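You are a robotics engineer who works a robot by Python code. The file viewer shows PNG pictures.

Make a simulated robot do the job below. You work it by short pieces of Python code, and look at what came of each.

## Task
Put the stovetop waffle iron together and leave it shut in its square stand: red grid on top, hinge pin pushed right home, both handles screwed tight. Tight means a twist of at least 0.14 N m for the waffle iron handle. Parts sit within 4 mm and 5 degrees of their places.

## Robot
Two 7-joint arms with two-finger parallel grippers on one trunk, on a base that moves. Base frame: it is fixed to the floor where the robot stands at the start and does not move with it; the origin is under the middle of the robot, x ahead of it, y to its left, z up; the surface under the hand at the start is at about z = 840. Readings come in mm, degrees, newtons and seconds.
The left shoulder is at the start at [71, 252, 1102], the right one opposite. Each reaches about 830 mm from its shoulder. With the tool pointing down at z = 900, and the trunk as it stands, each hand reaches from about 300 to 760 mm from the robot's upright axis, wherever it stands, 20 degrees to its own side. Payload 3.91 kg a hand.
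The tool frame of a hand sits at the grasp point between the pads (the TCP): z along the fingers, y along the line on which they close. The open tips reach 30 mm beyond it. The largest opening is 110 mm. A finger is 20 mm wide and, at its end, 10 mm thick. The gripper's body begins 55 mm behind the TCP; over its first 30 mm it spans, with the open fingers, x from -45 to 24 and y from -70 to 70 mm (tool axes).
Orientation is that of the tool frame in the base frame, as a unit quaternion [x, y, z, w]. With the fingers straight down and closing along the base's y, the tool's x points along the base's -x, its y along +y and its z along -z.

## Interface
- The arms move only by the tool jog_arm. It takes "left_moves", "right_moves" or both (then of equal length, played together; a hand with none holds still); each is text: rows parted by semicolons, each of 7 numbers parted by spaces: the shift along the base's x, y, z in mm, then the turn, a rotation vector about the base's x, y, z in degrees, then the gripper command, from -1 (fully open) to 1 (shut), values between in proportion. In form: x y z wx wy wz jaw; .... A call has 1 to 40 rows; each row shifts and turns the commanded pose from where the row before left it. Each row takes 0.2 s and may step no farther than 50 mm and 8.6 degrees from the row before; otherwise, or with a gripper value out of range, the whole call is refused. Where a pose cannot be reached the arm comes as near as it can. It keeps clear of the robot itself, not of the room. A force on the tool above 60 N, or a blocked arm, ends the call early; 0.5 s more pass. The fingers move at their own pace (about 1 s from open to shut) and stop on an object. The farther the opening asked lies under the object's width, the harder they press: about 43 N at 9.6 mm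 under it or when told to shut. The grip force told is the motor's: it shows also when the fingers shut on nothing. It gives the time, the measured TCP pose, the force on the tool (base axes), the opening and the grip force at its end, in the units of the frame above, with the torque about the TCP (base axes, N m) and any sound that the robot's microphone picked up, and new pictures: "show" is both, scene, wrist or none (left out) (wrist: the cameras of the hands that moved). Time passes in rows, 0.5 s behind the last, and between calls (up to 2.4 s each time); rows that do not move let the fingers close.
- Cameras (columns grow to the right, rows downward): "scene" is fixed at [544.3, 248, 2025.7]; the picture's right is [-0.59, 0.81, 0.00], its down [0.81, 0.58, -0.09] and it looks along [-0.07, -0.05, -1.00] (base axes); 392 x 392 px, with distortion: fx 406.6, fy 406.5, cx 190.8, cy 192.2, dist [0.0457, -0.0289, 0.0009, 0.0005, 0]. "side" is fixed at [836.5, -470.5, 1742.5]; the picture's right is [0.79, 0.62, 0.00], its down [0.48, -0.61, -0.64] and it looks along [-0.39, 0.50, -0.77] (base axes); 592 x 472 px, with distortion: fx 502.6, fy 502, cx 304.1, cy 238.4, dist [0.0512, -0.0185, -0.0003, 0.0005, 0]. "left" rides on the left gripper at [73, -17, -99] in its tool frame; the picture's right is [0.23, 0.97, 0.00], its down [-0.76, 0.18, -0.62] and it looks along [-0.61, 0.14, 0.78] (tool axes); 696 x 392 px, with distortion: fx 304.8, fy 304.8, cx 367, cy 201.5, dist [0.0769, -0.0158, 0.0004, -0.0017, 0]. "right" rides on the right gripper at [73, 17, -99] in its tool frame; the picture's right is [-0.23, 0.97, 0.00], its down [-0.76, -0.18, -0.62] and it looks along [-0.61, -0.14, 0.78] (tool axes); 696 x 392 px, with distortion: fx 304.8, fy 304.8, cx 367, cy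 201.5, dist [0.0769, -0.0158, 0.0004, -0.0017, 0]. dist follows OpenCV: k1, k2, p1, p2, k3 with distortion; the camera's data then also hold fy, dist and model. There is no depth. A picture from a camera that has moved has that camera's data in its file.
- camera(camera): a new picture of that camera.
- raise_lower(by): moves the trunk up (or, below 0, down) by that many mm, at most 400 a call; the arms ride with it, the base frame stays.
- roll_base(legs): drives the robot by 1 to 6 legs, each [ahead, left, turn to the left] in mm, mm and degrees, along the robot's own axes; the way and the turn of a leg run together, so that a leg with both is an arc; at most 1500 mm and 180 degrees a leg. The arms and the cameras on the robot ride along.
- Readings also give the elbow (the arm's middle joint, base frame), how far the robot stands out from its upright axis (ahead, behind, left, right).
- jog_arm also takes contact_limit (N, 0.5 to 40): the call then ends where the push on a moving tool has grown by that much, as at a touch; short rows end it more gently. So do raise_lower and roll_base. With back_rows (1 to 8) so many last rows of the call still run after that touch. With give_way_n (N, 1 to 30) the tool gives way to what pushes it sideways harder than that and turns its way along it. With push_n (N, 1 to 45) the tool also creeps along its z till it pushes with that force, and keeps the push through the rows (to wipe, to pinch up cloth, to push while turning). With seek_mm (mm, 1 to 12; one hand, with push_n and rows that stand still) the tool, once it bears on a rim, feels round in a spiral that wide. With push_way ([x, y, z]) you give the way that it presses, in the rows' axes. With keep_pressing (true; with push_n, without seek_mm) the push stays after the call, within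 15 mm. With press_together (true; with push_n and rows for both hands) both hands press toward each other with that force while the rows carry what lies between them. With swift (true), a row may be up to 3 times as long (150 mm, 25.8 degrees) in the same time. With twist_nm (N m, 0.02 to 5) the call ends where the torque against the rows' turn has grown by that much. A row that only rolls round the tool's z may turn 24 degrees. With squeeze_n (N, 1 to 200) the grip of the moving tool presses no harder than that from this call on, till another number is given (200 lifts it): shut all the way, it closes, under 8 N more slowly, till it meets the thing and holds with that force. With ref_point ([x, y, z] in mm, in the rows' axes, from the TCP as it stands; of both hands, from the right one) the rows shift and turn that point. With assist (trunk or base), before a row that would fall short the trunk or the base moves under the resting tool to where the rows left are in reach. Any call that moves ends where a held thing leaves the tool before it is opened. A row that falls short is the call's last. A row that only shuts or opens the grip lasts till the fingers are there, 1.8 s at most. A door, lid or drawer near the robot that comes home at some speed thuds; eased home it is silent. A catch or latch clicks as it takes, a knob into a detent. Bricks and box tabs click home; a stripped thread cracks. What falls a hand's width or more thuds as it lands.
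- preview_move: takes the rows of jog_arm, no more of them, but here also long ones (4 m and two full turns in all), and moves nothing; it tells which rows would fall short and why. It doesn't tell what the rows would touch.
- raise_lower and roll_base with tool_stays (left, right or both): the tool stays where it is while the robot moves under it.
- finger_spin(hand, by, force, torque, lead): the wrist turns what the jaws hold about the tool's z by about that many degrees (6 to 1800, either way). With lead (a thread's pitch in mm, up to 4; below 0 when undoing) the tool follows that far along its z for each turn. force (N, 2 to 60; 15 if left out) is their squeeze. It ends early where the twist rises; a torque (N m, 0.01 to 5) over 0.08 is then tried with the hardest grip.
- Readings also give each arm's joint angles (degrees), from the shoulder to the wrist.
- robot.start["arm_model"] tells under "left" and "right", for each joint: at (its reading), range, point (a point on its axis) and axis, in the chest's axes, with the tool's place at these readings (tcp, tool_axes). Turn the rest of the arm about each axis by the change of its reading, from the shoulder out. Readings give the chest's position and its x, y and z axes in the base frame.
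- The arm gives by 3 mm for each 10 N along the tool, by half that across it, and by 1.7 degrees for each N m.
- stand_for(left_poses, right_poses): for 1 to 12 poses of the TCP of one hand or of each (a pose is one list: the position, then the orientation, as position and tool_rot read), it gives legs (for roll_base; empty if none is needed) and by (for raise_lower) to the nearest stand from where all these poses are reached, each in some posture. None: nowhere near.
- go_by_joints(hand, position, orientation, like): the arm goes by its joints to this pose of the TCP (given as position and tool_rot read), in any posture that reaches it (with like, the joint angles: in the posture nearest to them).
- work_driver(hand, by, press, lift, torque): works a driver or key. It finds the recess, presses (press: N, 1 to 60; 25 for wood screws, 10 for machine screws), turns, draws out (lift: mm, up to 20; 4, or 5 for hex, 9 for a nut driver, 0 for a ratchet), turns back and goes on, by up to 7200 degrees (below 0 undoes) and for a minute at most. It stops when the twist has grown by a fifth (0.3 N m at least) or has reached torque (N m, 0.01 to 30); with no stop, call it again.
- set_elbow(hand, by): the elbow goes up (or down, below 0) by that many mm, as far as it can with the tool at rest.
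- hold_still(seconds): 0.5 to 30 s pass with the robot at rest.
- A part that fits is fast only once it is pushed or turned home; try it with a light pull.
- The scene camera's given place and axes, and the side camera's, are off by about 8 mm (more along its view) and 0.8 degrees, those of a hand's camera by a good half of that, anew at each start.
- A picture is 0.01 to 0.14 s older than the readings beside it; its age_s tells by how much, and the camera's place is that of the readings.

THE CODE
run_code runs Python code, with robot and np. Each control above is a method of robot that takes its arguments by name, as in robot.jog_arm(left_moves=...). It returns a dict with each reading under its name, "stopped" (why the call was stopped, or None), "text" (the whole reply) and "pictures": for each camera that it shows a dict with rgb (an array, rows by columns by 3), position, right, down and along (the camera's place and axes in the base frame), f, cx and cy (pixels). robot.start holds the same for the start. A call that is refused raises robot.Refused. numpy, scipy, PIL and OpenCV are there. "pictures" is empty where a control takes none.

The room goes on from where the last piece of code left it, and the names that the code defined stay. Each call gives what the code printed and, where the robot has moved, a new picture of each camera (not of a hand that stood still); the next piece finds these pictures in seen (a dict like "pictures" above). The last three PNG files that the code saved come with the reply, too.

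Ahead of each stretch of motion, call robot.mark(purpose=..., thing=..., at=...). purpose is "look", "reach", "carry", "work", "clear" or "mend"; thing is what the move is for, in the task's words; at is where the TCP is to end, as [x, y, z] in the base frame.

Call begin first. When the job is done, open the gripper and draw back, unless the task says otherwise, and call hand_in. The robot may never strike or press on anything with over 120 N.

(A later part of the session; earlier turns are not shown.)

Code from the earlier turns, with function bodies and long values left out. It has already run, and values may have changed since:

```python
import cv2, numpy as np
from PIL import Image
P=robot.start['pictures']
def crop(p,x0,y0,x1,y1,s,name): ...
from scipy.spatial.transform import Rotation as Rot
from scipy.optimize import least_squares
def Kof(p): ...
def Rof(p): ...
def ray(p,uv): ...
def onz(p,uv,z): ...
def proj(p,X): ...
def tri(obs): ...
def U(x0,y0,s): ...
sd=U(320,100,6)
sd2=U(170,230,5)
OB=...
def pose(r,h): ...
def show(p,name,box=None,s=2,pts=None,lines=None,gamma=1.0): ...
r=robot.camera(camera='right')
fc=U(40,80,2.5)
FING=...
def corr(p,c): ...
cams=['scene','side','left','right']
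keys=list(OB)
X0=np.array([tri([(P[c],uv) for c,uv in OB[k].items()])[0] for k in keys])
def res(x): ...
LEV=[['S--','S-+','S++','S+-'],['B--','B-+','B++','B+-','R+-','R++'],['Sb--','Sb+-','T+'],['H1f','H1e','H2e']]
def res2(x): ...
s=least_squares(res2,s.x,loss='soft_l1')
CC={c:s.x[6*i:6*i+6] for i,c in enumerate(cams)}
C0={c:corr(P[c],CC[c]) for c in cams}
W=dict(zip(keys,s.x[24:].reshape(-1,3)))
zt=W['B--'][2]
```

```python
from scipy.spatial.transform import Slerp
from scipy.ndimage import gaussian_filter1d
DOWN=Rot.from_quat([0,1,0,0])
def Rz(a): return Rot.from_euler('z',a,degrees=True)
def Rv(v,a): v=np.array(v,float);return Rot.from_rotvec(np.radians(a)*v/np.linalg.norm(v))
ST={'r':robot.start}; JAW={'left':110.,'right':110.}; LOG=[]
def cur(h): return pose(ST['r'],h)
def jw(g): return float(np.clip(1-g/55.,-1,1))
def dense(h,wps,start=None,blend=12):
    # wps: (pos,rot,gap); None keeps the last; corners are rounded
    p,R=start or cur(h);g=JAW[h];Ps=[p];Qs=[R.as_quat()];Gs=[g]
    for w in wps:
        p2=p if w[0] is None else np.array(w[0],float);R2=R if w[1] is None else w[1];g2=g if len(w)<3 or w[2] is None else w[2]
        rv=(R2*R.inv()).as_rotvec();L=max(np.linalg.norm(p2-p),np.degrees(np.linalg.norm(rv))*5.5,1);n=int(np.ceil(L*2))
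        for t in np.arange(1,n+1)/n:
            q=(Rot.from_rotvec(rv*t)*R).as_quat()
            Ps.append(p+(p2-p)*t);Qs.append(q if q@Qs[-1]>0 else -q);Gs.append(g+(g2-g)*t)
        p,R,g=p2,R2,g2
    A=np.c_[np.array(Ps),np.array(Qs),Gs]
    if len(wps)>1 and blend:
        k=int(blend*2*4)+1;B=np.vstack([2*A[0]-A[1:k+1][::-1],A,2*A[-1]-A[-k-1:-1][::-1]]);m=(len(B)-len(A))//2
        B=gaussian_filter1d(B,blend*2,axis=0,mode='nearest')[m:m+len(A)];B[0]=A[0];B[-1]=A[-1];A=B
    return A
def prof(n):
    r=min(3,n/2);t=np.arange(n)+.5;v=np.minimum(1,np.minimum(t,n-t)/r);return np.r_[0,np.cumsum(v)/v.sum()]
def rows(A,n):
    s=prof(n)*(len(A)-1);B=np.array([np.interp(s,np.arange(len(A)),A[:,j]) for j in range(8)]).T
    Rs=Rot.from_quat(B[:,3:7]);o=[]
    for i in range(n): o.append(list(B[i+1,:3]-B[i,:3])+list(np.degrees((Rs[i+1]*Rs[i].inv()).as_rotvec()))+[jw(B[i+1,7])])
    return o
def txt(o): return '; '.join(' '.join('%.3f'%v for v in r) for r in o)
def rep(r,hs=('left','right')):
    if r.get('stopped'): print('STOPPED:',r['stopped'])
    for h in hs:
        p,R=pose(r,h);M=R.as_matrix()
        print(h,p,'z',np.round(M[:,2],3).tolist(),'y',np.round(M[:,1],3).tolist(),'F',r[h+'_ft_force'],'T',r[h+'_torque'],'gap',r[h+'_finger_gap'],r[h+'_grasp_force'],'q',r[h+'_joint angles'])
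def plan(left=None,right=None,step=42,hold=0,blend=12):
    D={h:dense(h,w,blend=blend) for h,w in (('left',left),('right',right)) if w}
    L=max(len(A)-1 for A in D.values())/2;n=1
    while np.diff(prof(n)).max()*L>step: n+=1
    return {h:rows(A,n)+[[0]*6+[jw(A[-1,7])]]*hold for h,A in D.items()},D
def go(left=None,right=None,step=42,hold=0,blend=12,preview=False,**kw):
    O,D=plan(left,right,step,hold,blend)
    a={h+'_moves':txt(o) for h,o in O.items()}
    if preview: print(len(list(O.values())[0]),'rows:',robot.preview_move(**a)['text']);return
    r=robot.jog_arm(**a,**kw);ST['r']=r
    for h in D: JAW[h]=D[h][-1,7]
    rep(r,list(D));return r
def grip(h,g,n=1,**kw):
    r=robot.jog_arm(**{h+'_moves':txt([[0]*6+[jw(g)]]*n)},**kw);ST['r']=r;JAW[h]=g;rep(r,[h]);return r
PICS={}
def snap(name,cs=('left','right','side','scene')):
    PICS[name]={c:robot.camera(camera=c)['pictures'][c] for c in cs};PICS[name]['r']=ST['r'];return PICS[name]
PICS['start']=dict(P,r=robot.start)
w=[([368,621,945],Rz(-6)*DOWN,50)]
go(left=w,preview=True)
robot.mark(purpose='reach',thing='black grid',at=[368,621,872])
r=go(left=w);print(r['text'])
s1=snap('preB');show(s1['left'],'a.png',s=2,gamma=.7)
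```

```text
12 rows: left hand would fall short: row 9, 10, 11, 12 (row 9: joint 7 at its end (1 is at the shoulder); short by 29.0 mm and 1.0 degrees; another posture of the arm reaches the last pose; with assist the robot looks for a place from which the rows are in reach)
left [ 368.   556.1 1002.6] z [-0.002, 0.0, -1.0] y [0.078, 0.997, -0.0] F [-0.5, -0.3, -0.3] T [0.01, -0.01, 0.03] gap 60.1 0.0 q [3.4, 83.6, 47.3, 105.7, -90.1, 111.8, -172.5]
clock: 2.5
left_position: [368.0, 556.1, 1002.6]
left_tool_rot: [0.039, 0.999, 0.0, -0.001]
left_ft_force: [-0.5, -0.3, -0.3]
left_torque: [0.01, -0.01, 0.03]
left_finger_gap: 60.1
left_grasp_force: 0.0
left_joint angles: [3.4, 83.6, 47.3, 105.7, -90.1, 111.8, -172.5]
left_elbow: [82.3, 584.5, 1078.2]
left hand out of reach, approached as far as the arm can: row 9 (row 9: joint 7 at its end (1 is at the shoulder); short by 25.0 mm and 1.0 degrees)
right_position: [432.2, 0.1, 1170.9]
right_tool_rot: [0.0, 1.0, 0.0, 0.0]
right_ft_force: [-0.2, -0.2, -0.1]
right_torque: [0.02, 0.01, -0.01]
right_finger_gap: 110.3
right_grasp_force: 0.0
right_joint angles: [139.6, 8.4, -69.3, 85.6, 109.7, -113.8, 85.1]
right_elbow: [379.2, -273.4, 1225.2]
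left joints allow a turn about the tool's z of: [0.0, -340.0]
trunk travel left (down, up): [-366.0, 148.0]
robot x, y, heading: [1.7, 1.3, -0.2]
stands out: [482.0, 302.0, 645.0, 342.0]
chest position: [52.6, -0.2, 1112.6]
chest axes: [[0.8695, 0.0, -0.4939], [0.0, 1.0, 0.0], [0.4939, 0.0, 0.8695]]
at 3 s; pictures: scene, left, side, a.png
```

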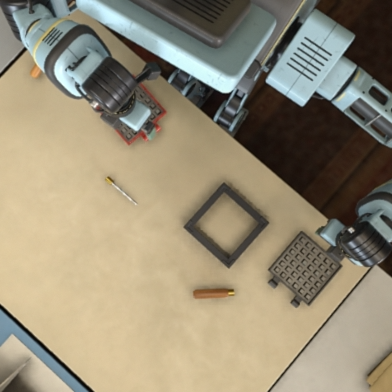

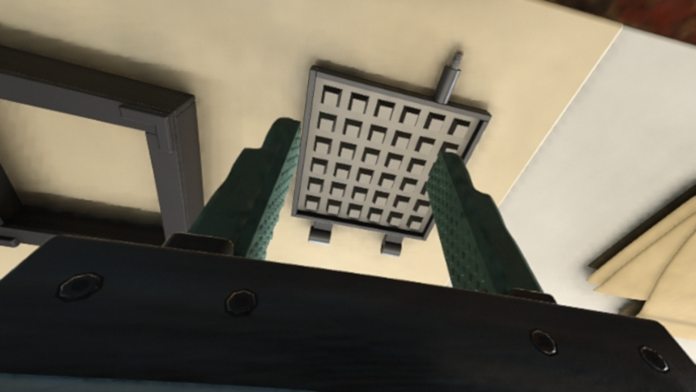

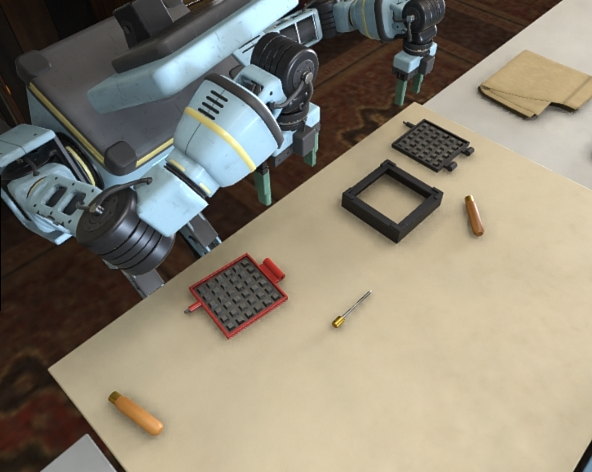

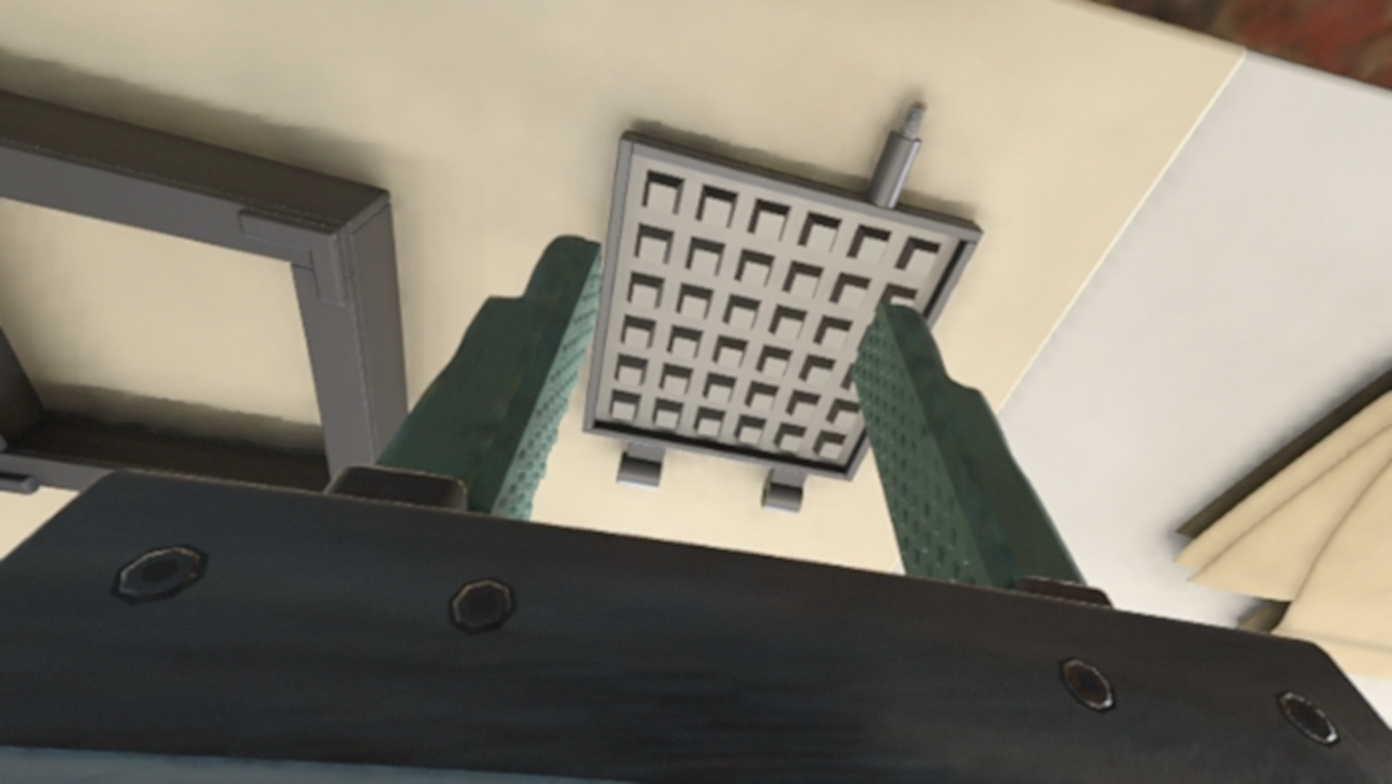

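```python
AM=robot.start['arm_model']
def fk(h,q):
    m=AM[h];R=np.eye(3);t=np.zeros(3);pts=[];ax=[]
    for i in range(7):
        p=np.array(m['point'][i]);a=np.array(m['axis'][i]);a=a/np.linalg.norm(a)
        pts.append(R@p+t);ax.append(R@a)
        Ri=cv2.Rodrigues(a*np.radians(q[i]-m['at'][i]))[0];t=R@(p-Ri@p)+t;R=R@Ri
    return R@np.array(m['tcp'])+t,R@np.array(m['tool_axes']).T,np.array(pts),np.array(ax)
def chest(r=None):
    r=r or ST['r'];return np.array(r['chest position']),np.array(r['chest axes']).T
c,A=chest()
for h in ('left','right'):
    p,R,pts,ax=fk(h,ST['r'][h+'_joint angles']);print(c+A@p,Rot.from_matrix(A@R).as_quat(),c+A@pts[3])
def ik(h,p,R,q0,ch,it=60):
    c,A=ch;p=A.T@(np.array(p)-c);R=A.T@R.as_matrix();q=np.array(q0,float);lo,hi=np.array(AM[h]['range']).T
    for k in range(it):
        pp,RR,pts,ax=fk(h,q);e=np.r_[(p-pp)/300,cv2.Rodrigues(R@RR.T)[0].ravel()]
        if np.linalg.norm(e)<2e-3: return q
        J=np.r_[np.cross(ax,pp-pts).T/300,ax.T]
        dq=np.degrees(J.T@np.linalg.solve(J@J.T+1e-3*np.eye(6),e));q=np.clip(q+dq*min(1,25/np.abs(dq).max()),lo,hi)
def sols(h,p,R,ch,n=40):
    lo,hi=np.array(AM[h]['range']).T;rng=np.random.default_rng(0);best={}
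    for i in range(n):
        q=ik(h,p,R,rng.uniform(lo,hi)*.8,ch)
        if q is None: continue
        m=np.minimum(q-lo,hi-q).min();k=int(q[5]>0)
        if k not in best or m>best[k][0]: best[k]=(round(m),np.round(q).tolist(),np.round(ch[0]+ch[1]@fk(h,q)[2][3]).tolist())
    return best
def prev(h,wps,shift=(0,0,0)):
    p,R=cur(h);o=[]
    for w in wps:
        p2=np.array(w[0],float)-shift;R2=w[1];o.append(list(p2-p)+list(np.degrees((R2*R.inv()).as_rotvec()))+[0]);p,R=p2,R2
    print(h,robot.preview_move(**{h+'_moves':txt(o)})['text'])
sh=np.array([25,280,0.]);ch=(c+sh,A)
X=[1,0,0]
T={'L black':('left',[368,621,872],Rz(-6)*DOWN),'L stand':('left',[401,366,910],Rz(-6)*DOWN),'L red':('left',[395,306,916],Rz(-6)*DOWN),
'L hand':('left',[420,200,1020],Rv(X,-90)*Rz(-90)*DOWN),
'R red a':('right',[388,-3,872],Rz(76.6)*DOWN),'R red b':('right',[388,-3,872],Rz(-103.4)*DOWN),
'R hand a':('right',[450,150,1200],Rv(X,90)*Rz(90)*DOWN),'R hand b':('right',[450,150,1200],Rv(X,90)*Rz(-90)*DOWN),
'R pin a':('right',[575,-25,871],Rz(84)*DOWN),'R pin b':('right',[575,-25,871],Rz(-96)*DOWN),
'R pin in a':('right',[572,258,920],Rz(84)*DOWN),'R pin in b':('right',[572,258,920],Rz(-96)*DOWN)}
for k,(h,p,R) in T.items(): print(k,sols(h,p,R,ch))
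```

```text
[ 366.91  556.32 1003.66] [ 0.04  1.    0.   -0.  ] [  81.5   585.01 1080.1 ]
[ 431.54    0.46 1169.98] [ 0.  1.  0. -0.] [ 379.6  -273.03 1226.68]
L black {0: (7, [-18.0, 104.0, 34.0, 137.0, 86.0, -74.0, 51.0], [181.0, 851.0, 1149.0]), 1: (7, [65.0, 78.0, -40.0, 137.0, -100.0, 94.0, -132.0], [165.0, 853.0, 1043.0])}
L stand {1: (11, [104.0, 29.0, -75.0, 125.0, -97.0, 104.0, -92.0], [392.0, 667.0, 1030.0]), 0: (19, [148.0, 23.0, -120.0, 125.0, 103.0, -61.0, 86.0], [379.0, 640.0, 1241.0])}
L red {1: (10, [106.0, 18.0, -76.0, 119.0, -97.0, 105.0, -87.0], [413.0, 605.0, 1030.0]), 0: (25, [144.0, 15.0, -113.0, 119.0, 104.0, -65.0, 91.0], [399.0, 590.0, 1228.0])}
L hand {1: (22, [134.0, 27.0, -122.0, 122.0, 91.0, 28.0, -3.0], [397.0, 662.0, 1163.0]), 0: (22, [62.0, 15.0, -41.0, 122.0, 81.0, -48.0, -29.0], [287.0, 601.0, 838.0])}
R red a {1: (1, [-46.0, 113.0, 64.0, 136.0, -94.0, 78.0, 171.0], [247.0, -269.0, 1130.0]), 0: (8, [138.0, 67.0, -119.0, 136.0, 86.0, -76.0, -9.0], [248.0, -267.0, 1137.0])}
R red b {1: (8, [-35.0, 115.0, 52.0, 136.0, -93.0, 72.0, -9.0], [251.0, -263.0, 1157.0]), 0: (6, [68.0, 60.0, -39.0, 136.0, 75.0, -108.0, 166.0], [227.0, -250.0, 972.0])}
R hand a {1: (24, [95.0, 58.0, -41.0, 120.0, -35.0, 44.0, 137.0], [280.0, -244.0, 1043.0]), 0: (24, [80.0, 39.0, -15.0, 120.0, 121.0, -61.0, -23.0], [317.0, -175.0, 956.0])}
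R hand b {1: (24, [-7.0, 121.0, 43.0, 120.0, 34.0, 43.0, -105.0], [225.0, -247.0, 1242.0]), 0: (24, [91.0, 55.0, -35.0, 120.0, 139.0, -46.0, 141.0], [286.0, -235.0, 1026.0])}
R pin a {0: (7, [87.0, 43.0, -48.0, 93.0, 66.0, -108.0, -47.0], [323.0, -183.0, 979.0]), 1: (8, [-35.0, 139.0, 43.0, 93.0, -70.0, 62.0, 135.0], [343.0, -175.0, 1198.0])}
R pin b {1: (16, [97.0, 48.0, -64.0, 93.0, -105.0, 99.0, -44.0], [324.0, -200.0, 1020.0]), 0: (13, [-53.0, 131.0, 73.0, 93.0, 94.0, -78.0, 138.0], [333.0, -206.0, 1123.0])}
R pin in a {1: (1, [99.0, 6.0, -58.0, 80.0, -118.0, 114.0, 158.0], [413.0, 18.0, 1000.0]), 0: (5, [102.0, 8.0, -62.0, 80.0, 67.0, -110.0, -21.0], [417.0, 9.0, 1014.0])}
R pin in b {1: (9, [151.0, -2.0, -138.0, 80.0, -42.0, 57.0, -32.0], [390.0, 57.0, 1257.0]), 0: (5, [102.0, 8.0, -62.0, 80.0, 67.0, -110.0, 159.0], [417.0, 9.0, 1014.0])}
at 3 s; pictures: none, as the robot has not moved
```

```python
def seqs(sh,hy=120,hx=450):
    pl,Rl=cur('left');pr,Rr=cur('right')
    L=[(pl,Rl),([368,621,872],Rz(-6)*DOWN),([368,621,940],Rz(-6)*DOWN),([401,366,940],Rz(-6)*DOWN),([401,366,910],Rz(-6)*DOWN),([401,366,1000],Rz(-6)*DOWN),
       ([hx-30,hy+130,1020],Rv(X,-90)*Rz(-90)*DOWN),([hx-30,hy+50,1020],Rv(X,-90)*Rz(-90)*DOWN),([hx-30,306,1020],Rv(X,-90)*Rz(-90)*DOWN),([395,306,980],Rz(-6)*DOWN),([395,306,916],Rz(-6)*DOWN)]
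    prev('left',L,sh)
    for a in (0,-180):
        R=[(pr,Rr),([388,-3,1000],Rz(76.6+a)*DOWN),([388,-3,872],Rz(76.6+a)*DOWN),([388,-3,1000],Rz(76.6+a)*DOWN),([hx,hy,1200],Rv(X,90)*Rz(90+a)*DOWN),([hx,hy-100,1200],Rv(X,90)*Rz(90+a)*DOWN),
           ([575,-25,1000],Rz(84+a)*DOWN),([575,-25,871],Rz(84+a)*DOWN),([560,140,920],Rz(84+a)*DOWN),([572,262,920],Rz(84+a)*DOWN)]
        prev('right',R,sh)
for sh in [(0,200,0),(-40,250,0),(20,280,0)]:
    print(sh);seqs(np.array(sh,float))
```

```text
(0, 200, 0)
left left hand would fall short: row 7, 8 (row 7: joint 1, 7 at its end (1 is at the shoulder); short by 30.0 mm and 31.0 degrees; another posture of the arm reaches the last pose; with assist the robot looks for a place from which the rows are in reach)
right every row is in reach
right right hand would fall short: row 3 (row 3: joint 1, 3, 7 at its end (1 is at the shoulder); short by 44.0 mm and 0.0 degrees; another posture of the arm reaches the last pose; with assist the robot looks for a place from which the rows are in reach)
(-40, 250, 0)
left left hand would fall short: row 7, 8, 10, 11 (row 7: joint 1, 7 at its end (1 is at the shoulder); short by 25.0 mm and 27.0 degrees; the last pose is in reach with the trunk moved by 50.0 mm; with assist the robot looks for a place from which the rows are in reach)
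right every row is in reach
right every row is in reach
(20, 280, 0)
left left hand would fall short: row 4, 5, 6, 7, 8, 10, 11 (row 4: joint 2 at its end (1 is at the shoulder); short by 16.0 mm and 0.0 degrees; another posture of the arm reaches the last pose; with assist the robot looks for a place from which the rows are in reach)
right every row is in reach
right every row is in reach
at 3 s; pictures: scene, side
```

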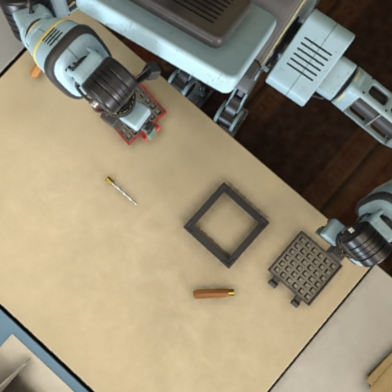

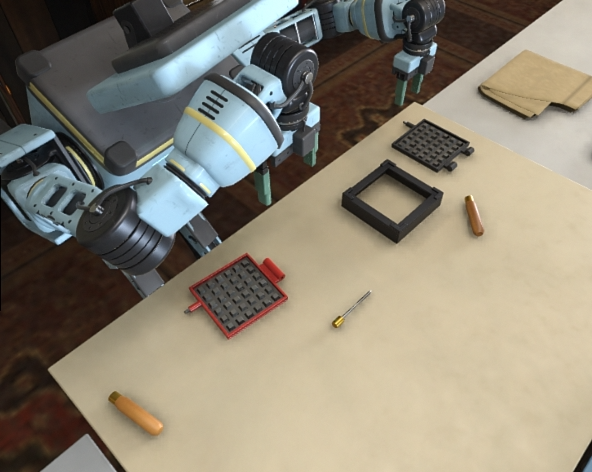

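```python
def seqs(sh,phi,hy=200,hx=400,hz=1050,a=0,b=0,right=True):
    pl,Rl=cur('left');pr,Rr=cur('right')
    RL=Rv(X,-90)*Rz(-phi+b)*DOWN; RR=Rv(X,90)*Rz(phi+a)*DOWN;u=np.array([np.cos(np.radians(phi)),0,np.sin(np.radians(phi))]);v=np.cross(u,[0,1,0])
    L=[(pl,Rl),([368,621,872],Rz(-6)*DOWN),([368,621,940],Rz(-6)*DOWN),([401,366,940],Rz(-6)*DOWN),([401,366,910],Rz(-6)*DOWN),([401,366,1000],Rz(-6)*DOWN),
       ([hx,hy+130,hz],RL),([hx,hy+20,hz],RL),([395,306,990],Rz(-6+b)*DOWN),([395,306,916],Rz(-6+b)*DOWN)]
    prev('left',L,sh)
    B=np.array([hx,hy-25,hz])+180*u+30*v
    R=[(pr,Rr),([388,-3,1000],Rz(76.6+a)*DOWN),([388,-3,872],Rz(76.6+a)*DOWN),([388,-3,1000],Rz(76.6+a)*DOWN),(B,RR),(B-[0,100,0],RR),
           ([575,-25,1000],Rz(84+a)*DOWN),([575,-25,871],Rz(84+a)*DOWN),([560,140,920],Rz(84+a)*DOWN),([572,262,920],Rz(84+a)*DOWN)]
    if right: prev('right',R,sh)
for sh in [(0,200,0),(0,235,0)]:
  for phi in (0,30,60):
    print(sh,phi);seqs(np.array(sh,float),phi)
```

```text
(0, 200, 0) 0
left left hand would fall short: row 7, 8 (row 7: joint 1, 7 at its end (1 is at the shoulder); short by 4.0 mm and 8.0 degrees; another posture of the arm reaches the last pose; with assist the robot looks for a place from which the rows are in reach)
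right every row is in reach
(0, 200, 0) 30
left left hand would fall short: row 7, 8, 9 (row 7: joint 1, 7 at its end (1 is at the shoulder); short by 10.0 mm and 19.0 degrees; another posture of the arm reaches the last pose; with assist the robot looks for a place from which the rows are in reach)
right every row is in reach
(0, 200, 0) 60
left left hand would fall short: row 7, 8, 9 (row 7: joint 1, 7 at its end (1 is at the shoulder); short by 17.0 mm and 30.0 degrees; another posture of the arm reaches the last pose; with assist the robot looks for a place from which the rows are in reach)
right every row is in reach
(0, 235, 0) 0
left left hand would fall short: row 7, 8, 9, 10 (row 7: joint 1, 7 at its end (1 is at the shoulder); short by 2.0 mm and 6.0 degrees; another posture of the arm reaches the last pose; with assist the robot looks for a place from which the rows are in reach)
right every row is in reach
(0, 235, 0) 30
left left hand would fall short: row 7, 8, 9, 10 (row 7: joint 1, 7 at its end (1 is at the shoulder); short by 10.0 mm and 16.0 degrees; another posture of the arm reaches the last pose; with assist the robot looks for a place from which the rows are in reach)
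right every row is in reach
(0, 235, 0) 60
left left hand would fall short: row 7, 8, 9, 10 (row 7: joint 1, 7 at its end (1 is at the shoulder); short by 14.0 mm and 25.0 degrees; another posture of the arm reaches the last pose; with assist the robot looks for a place from which the rows are in reach)
right every row is in reach
at 3 s; pictures: scene, side
```

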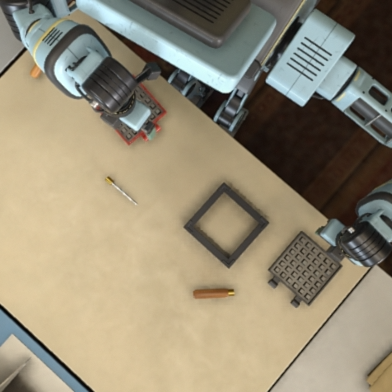

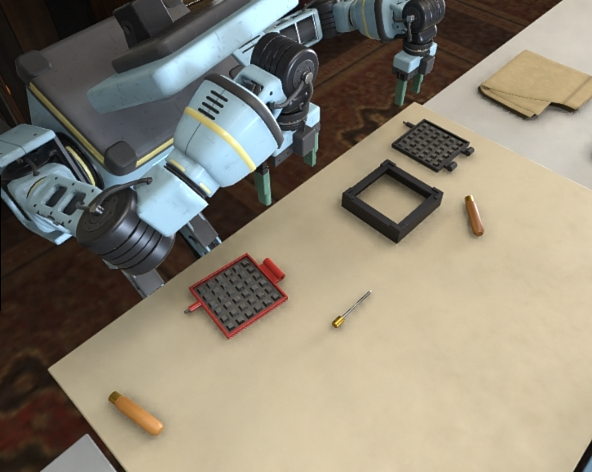

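```python
import time
def prev(h,wps,shift=(0,0,0),n=150):
    p,R=cur(h);o=[]
    for w in wps:
        p2=np.array(w[0],float)-shift;R2=w[1];o.append(list(p2-p)+list(np.degrees((R2*R.inv()).as_rotvec()))+[0]);p,R=p2,R2
    t=robot.preview_move(**{h+'_moves':txt(o)})['text'];print(h,t[:n]);return 'every row' in t
t0=time.time()
for phi,hy,hx,hz,b in [(0,200,400,1130,0),(0,120,400,1080,0),(30,150,400,1130,0),(60,150,400,1130,0),(0,250,420,1180,0),(0,200,400,1050,179),(60,200,400,1050,179)]:
    print(phi,hy,hx,hz,b);seqs(np.array([10,205,0.]),phi,hy,hx,hz,b=b)
print(time.time()-t0)
```

```text
0 200 400 1130 0
left every row is in reach
right every row is in reach
0 120 400 1080 0
left every row is in reach
right every row is in reach
30 150 400 1130 0
left left hand would fall short: row 7, 8 (row 7: joint 1, 7 at its end (1 is at the shoulder); short by 8.0 mm and 6.0 degrees; another posture of the arm
right every row is in reach
60 150 400 1130 0
left left hand would fall short: row 7, 8 (row 7: joint 1, 7 at its end (1 is at the shoulder); short by 25.0 mm and 17.0 degrees; another posture of the a
right every row is in reach
0 250 420 1180 0
left every row is in reach
right every row is in reach
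0 200 400 1050 179
left left hand would fall short: row 7, 8, 9, 10 (row 7: joint 4 at its end (1 is at the shoulder); short by 46.0 mm and 135.0 degrees; another posture of 
right every row is in reach
60 200 400 1050 179
left left hand would fall short: row 9 (row 9: joint 2 at its end (1 is at the shoulder); short by 57.0 mm and 56.0 degrees; another posture of the arm rea
right every row is in reach
8.292666673660278
at 3 s; pictures: scene, side
```

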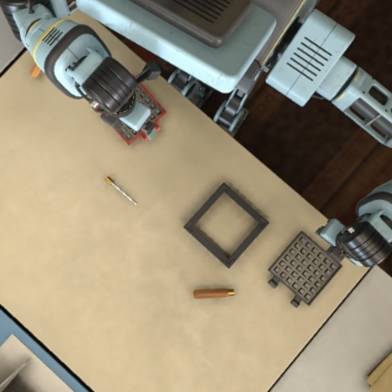

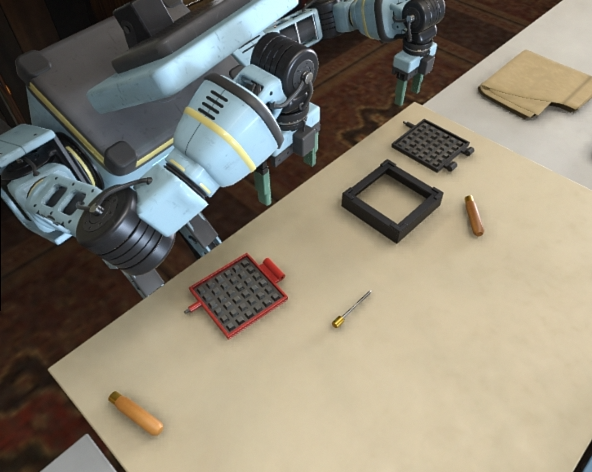

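```python
def go(left=None,right=None,step=42,hold=0,blend=12,preview=False,check=True,**kw):
    O,D=plan(left,right,step,hold,blend)
    a={h+'_moves':txt(o) for h,o in O.items()}
    if check or preview:
        t=robot.preview_move(**a)['text']
        if preview: print(len(list(O.values())[0]),'rows:',t);return
        if 'every row' not in t: raise RuntimeError(t)
    r=robot.jog_arm(**a,**kw);ST['r']=r
    for h in D: JAW[h]=D[h][-1,7]
    rep(r,list(D))
    for l in r['text'].splitlines():
        if not l.startswith(('left_','right_','clock','trunk tr','robot x','stands','chest')): print('  >',l)
    return r
robot.mark(purpose='reach',thing='black grid',at=[368,621,872])
r=robot.roll_base(legs=[[10,205,0]],tool_stays='both');ST['r']=r;print(r['text'])
JAW['left']=60
s2=snap('rolled')
if not r['stopped']:
    r=go(left=[([368,621,935],Rz(-6)*DOWN,44)])
    s3=snap('preB2');show(s3['left'],'a.png',s=2,gamma=.7)
```

```text
clock: 7.1
left_position: [370.2, 547.7, 1004.3]
left_tool_rot: [0.04, 0.999, 0.001, -0.002]
left_ft_force: [0.9, -0.7, -0.1]
left_torque: [-0.01, 0.01, -0.01]
left_finger_gap: 60.1
left_grasp_force: 0.1
left_joint angles: [-0.1, 104.2, 43.3, 131.8, -72.3, 91.3, -133.9]
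left_elbow: [155.8, 767.4, 1179.0]
right_position: [433.2, -7.3, 1169.1]
right_tool_rot: [0.002, 1.0, -0.001, 0.0]
right_ft_force: [-0.9, 0.7, -0.6]
right_torque: [0.02, 0.01, -0.04]
right_finger_gap: 110.3
right_grasp_force: 0.1
right_joint angles: [143.0, 42.1, -73.0, 104.8, 117.5, -115.4, 71.7]
right_elbow: [320.5, -259.0, 1215.5]
trunk travel left (down, up): [-366.0, 149.0]
robot x, y, heading: [8.1, 195.6, -0.4]
stands out: [469.0, 302.0, 644.0, 527.0]
chest position: [65.4, 198.1, 1110.9]
chest axes: [[0.8687, -0.004, -0.4953], [0.0046, 1.0, 0.0001], [0.4953, -0.0023, 0.8687]]
left [368.6 620.5 936.4] z [0.002, -0.002, -1.0] y [0.104, 0.995, -0.002] F [0.4, 0.4, -0.1] T [0.01, -0.01, 0.0] gap 43.1 0.0 q [-1.3, 87.7, 37.0, 128.6, -87.9, 95.8, -148.3]
  > left joints allow a turn about the tool's z of: [20.0, -320.0]
at 9 s; pictures: scene, right, left, side, a.png
```

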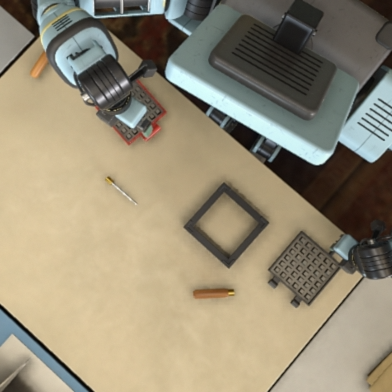

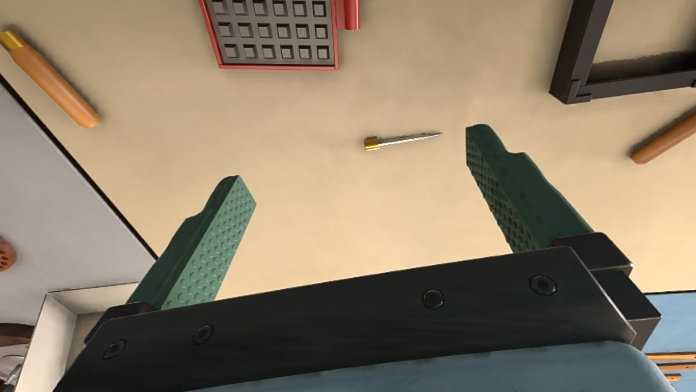

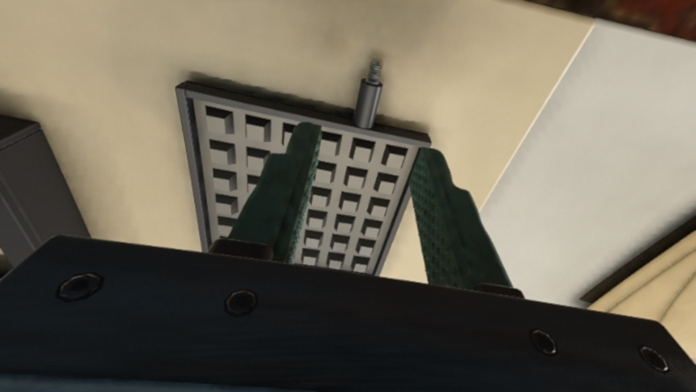

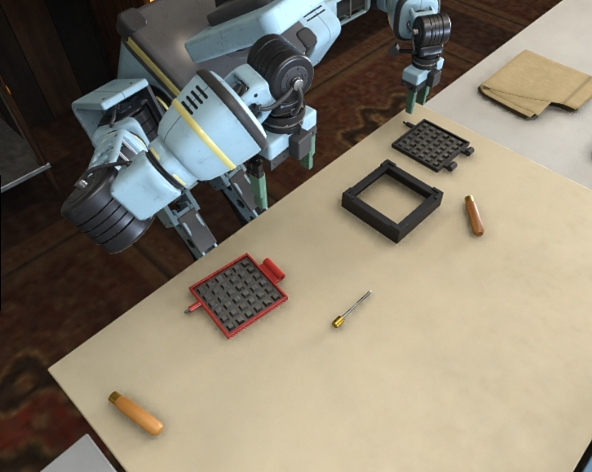

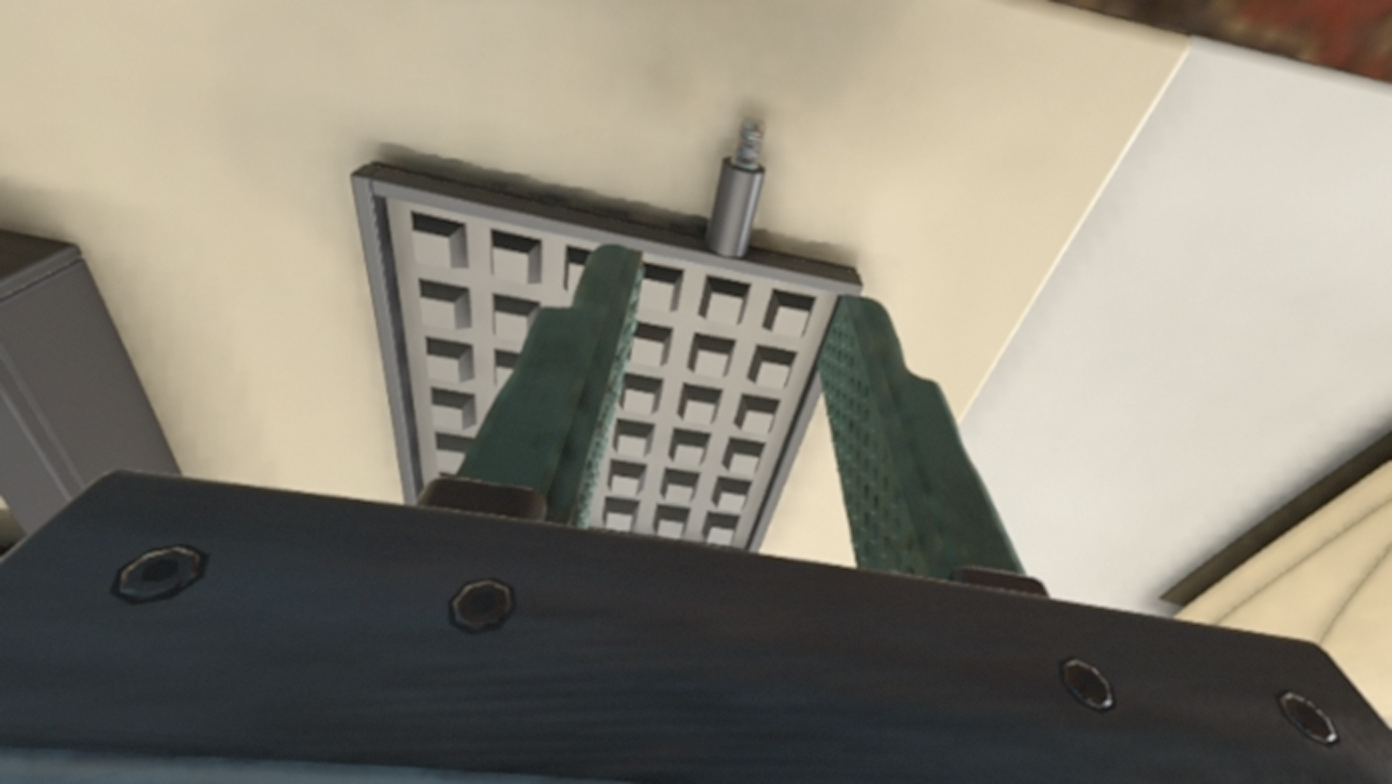

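```python
for k,v in PICS.items():
    for h in ('left','right'):
        t,R=pose(v['r'],h);print(k,h,R.inv().apply(v[h]['position']-t),np.degrees((R.inv()*Rot.from_matrix(Rof(v[h]))).as_rotvec()))
show(s3['left'],'a.png',(160,45,450,175),5,gamma=.6)
show(s1['left'],'b.png',(280,40,500,265),5,gamma=.6)
show(s1['left'],'c.png',(0,35,220,260),5,gamma=.5)
```

```text
start left [ 72.59 -17.3  -96.66] [-32.57 -25.97  73.62]
start right [ 74.5  19.3 -96.7] [-27.39 -34.57  98.79]
preB left [ 72.64 -18.91 -98.55] [-32.68 -25.74  73.68]
preB right [ 74.5  19.3 -96.7] [-27.39 -34.57  98.78]
rolled left [ 73.34 -17.31 -98.03] [-32.53 -25.92  73.75]
rolled right [ 74.47  17.01 -98.53] [-27.4  -34.29  98.86]
preB2 left [ 73.55 -18.94 -97.92] [-32.7  -25.71  73.79]
preB2 right [ 74.67  17.   -99.33] [-27.39 -34.42  98.91]
at 9 s; pictures: a.png, b.png, c.png
```

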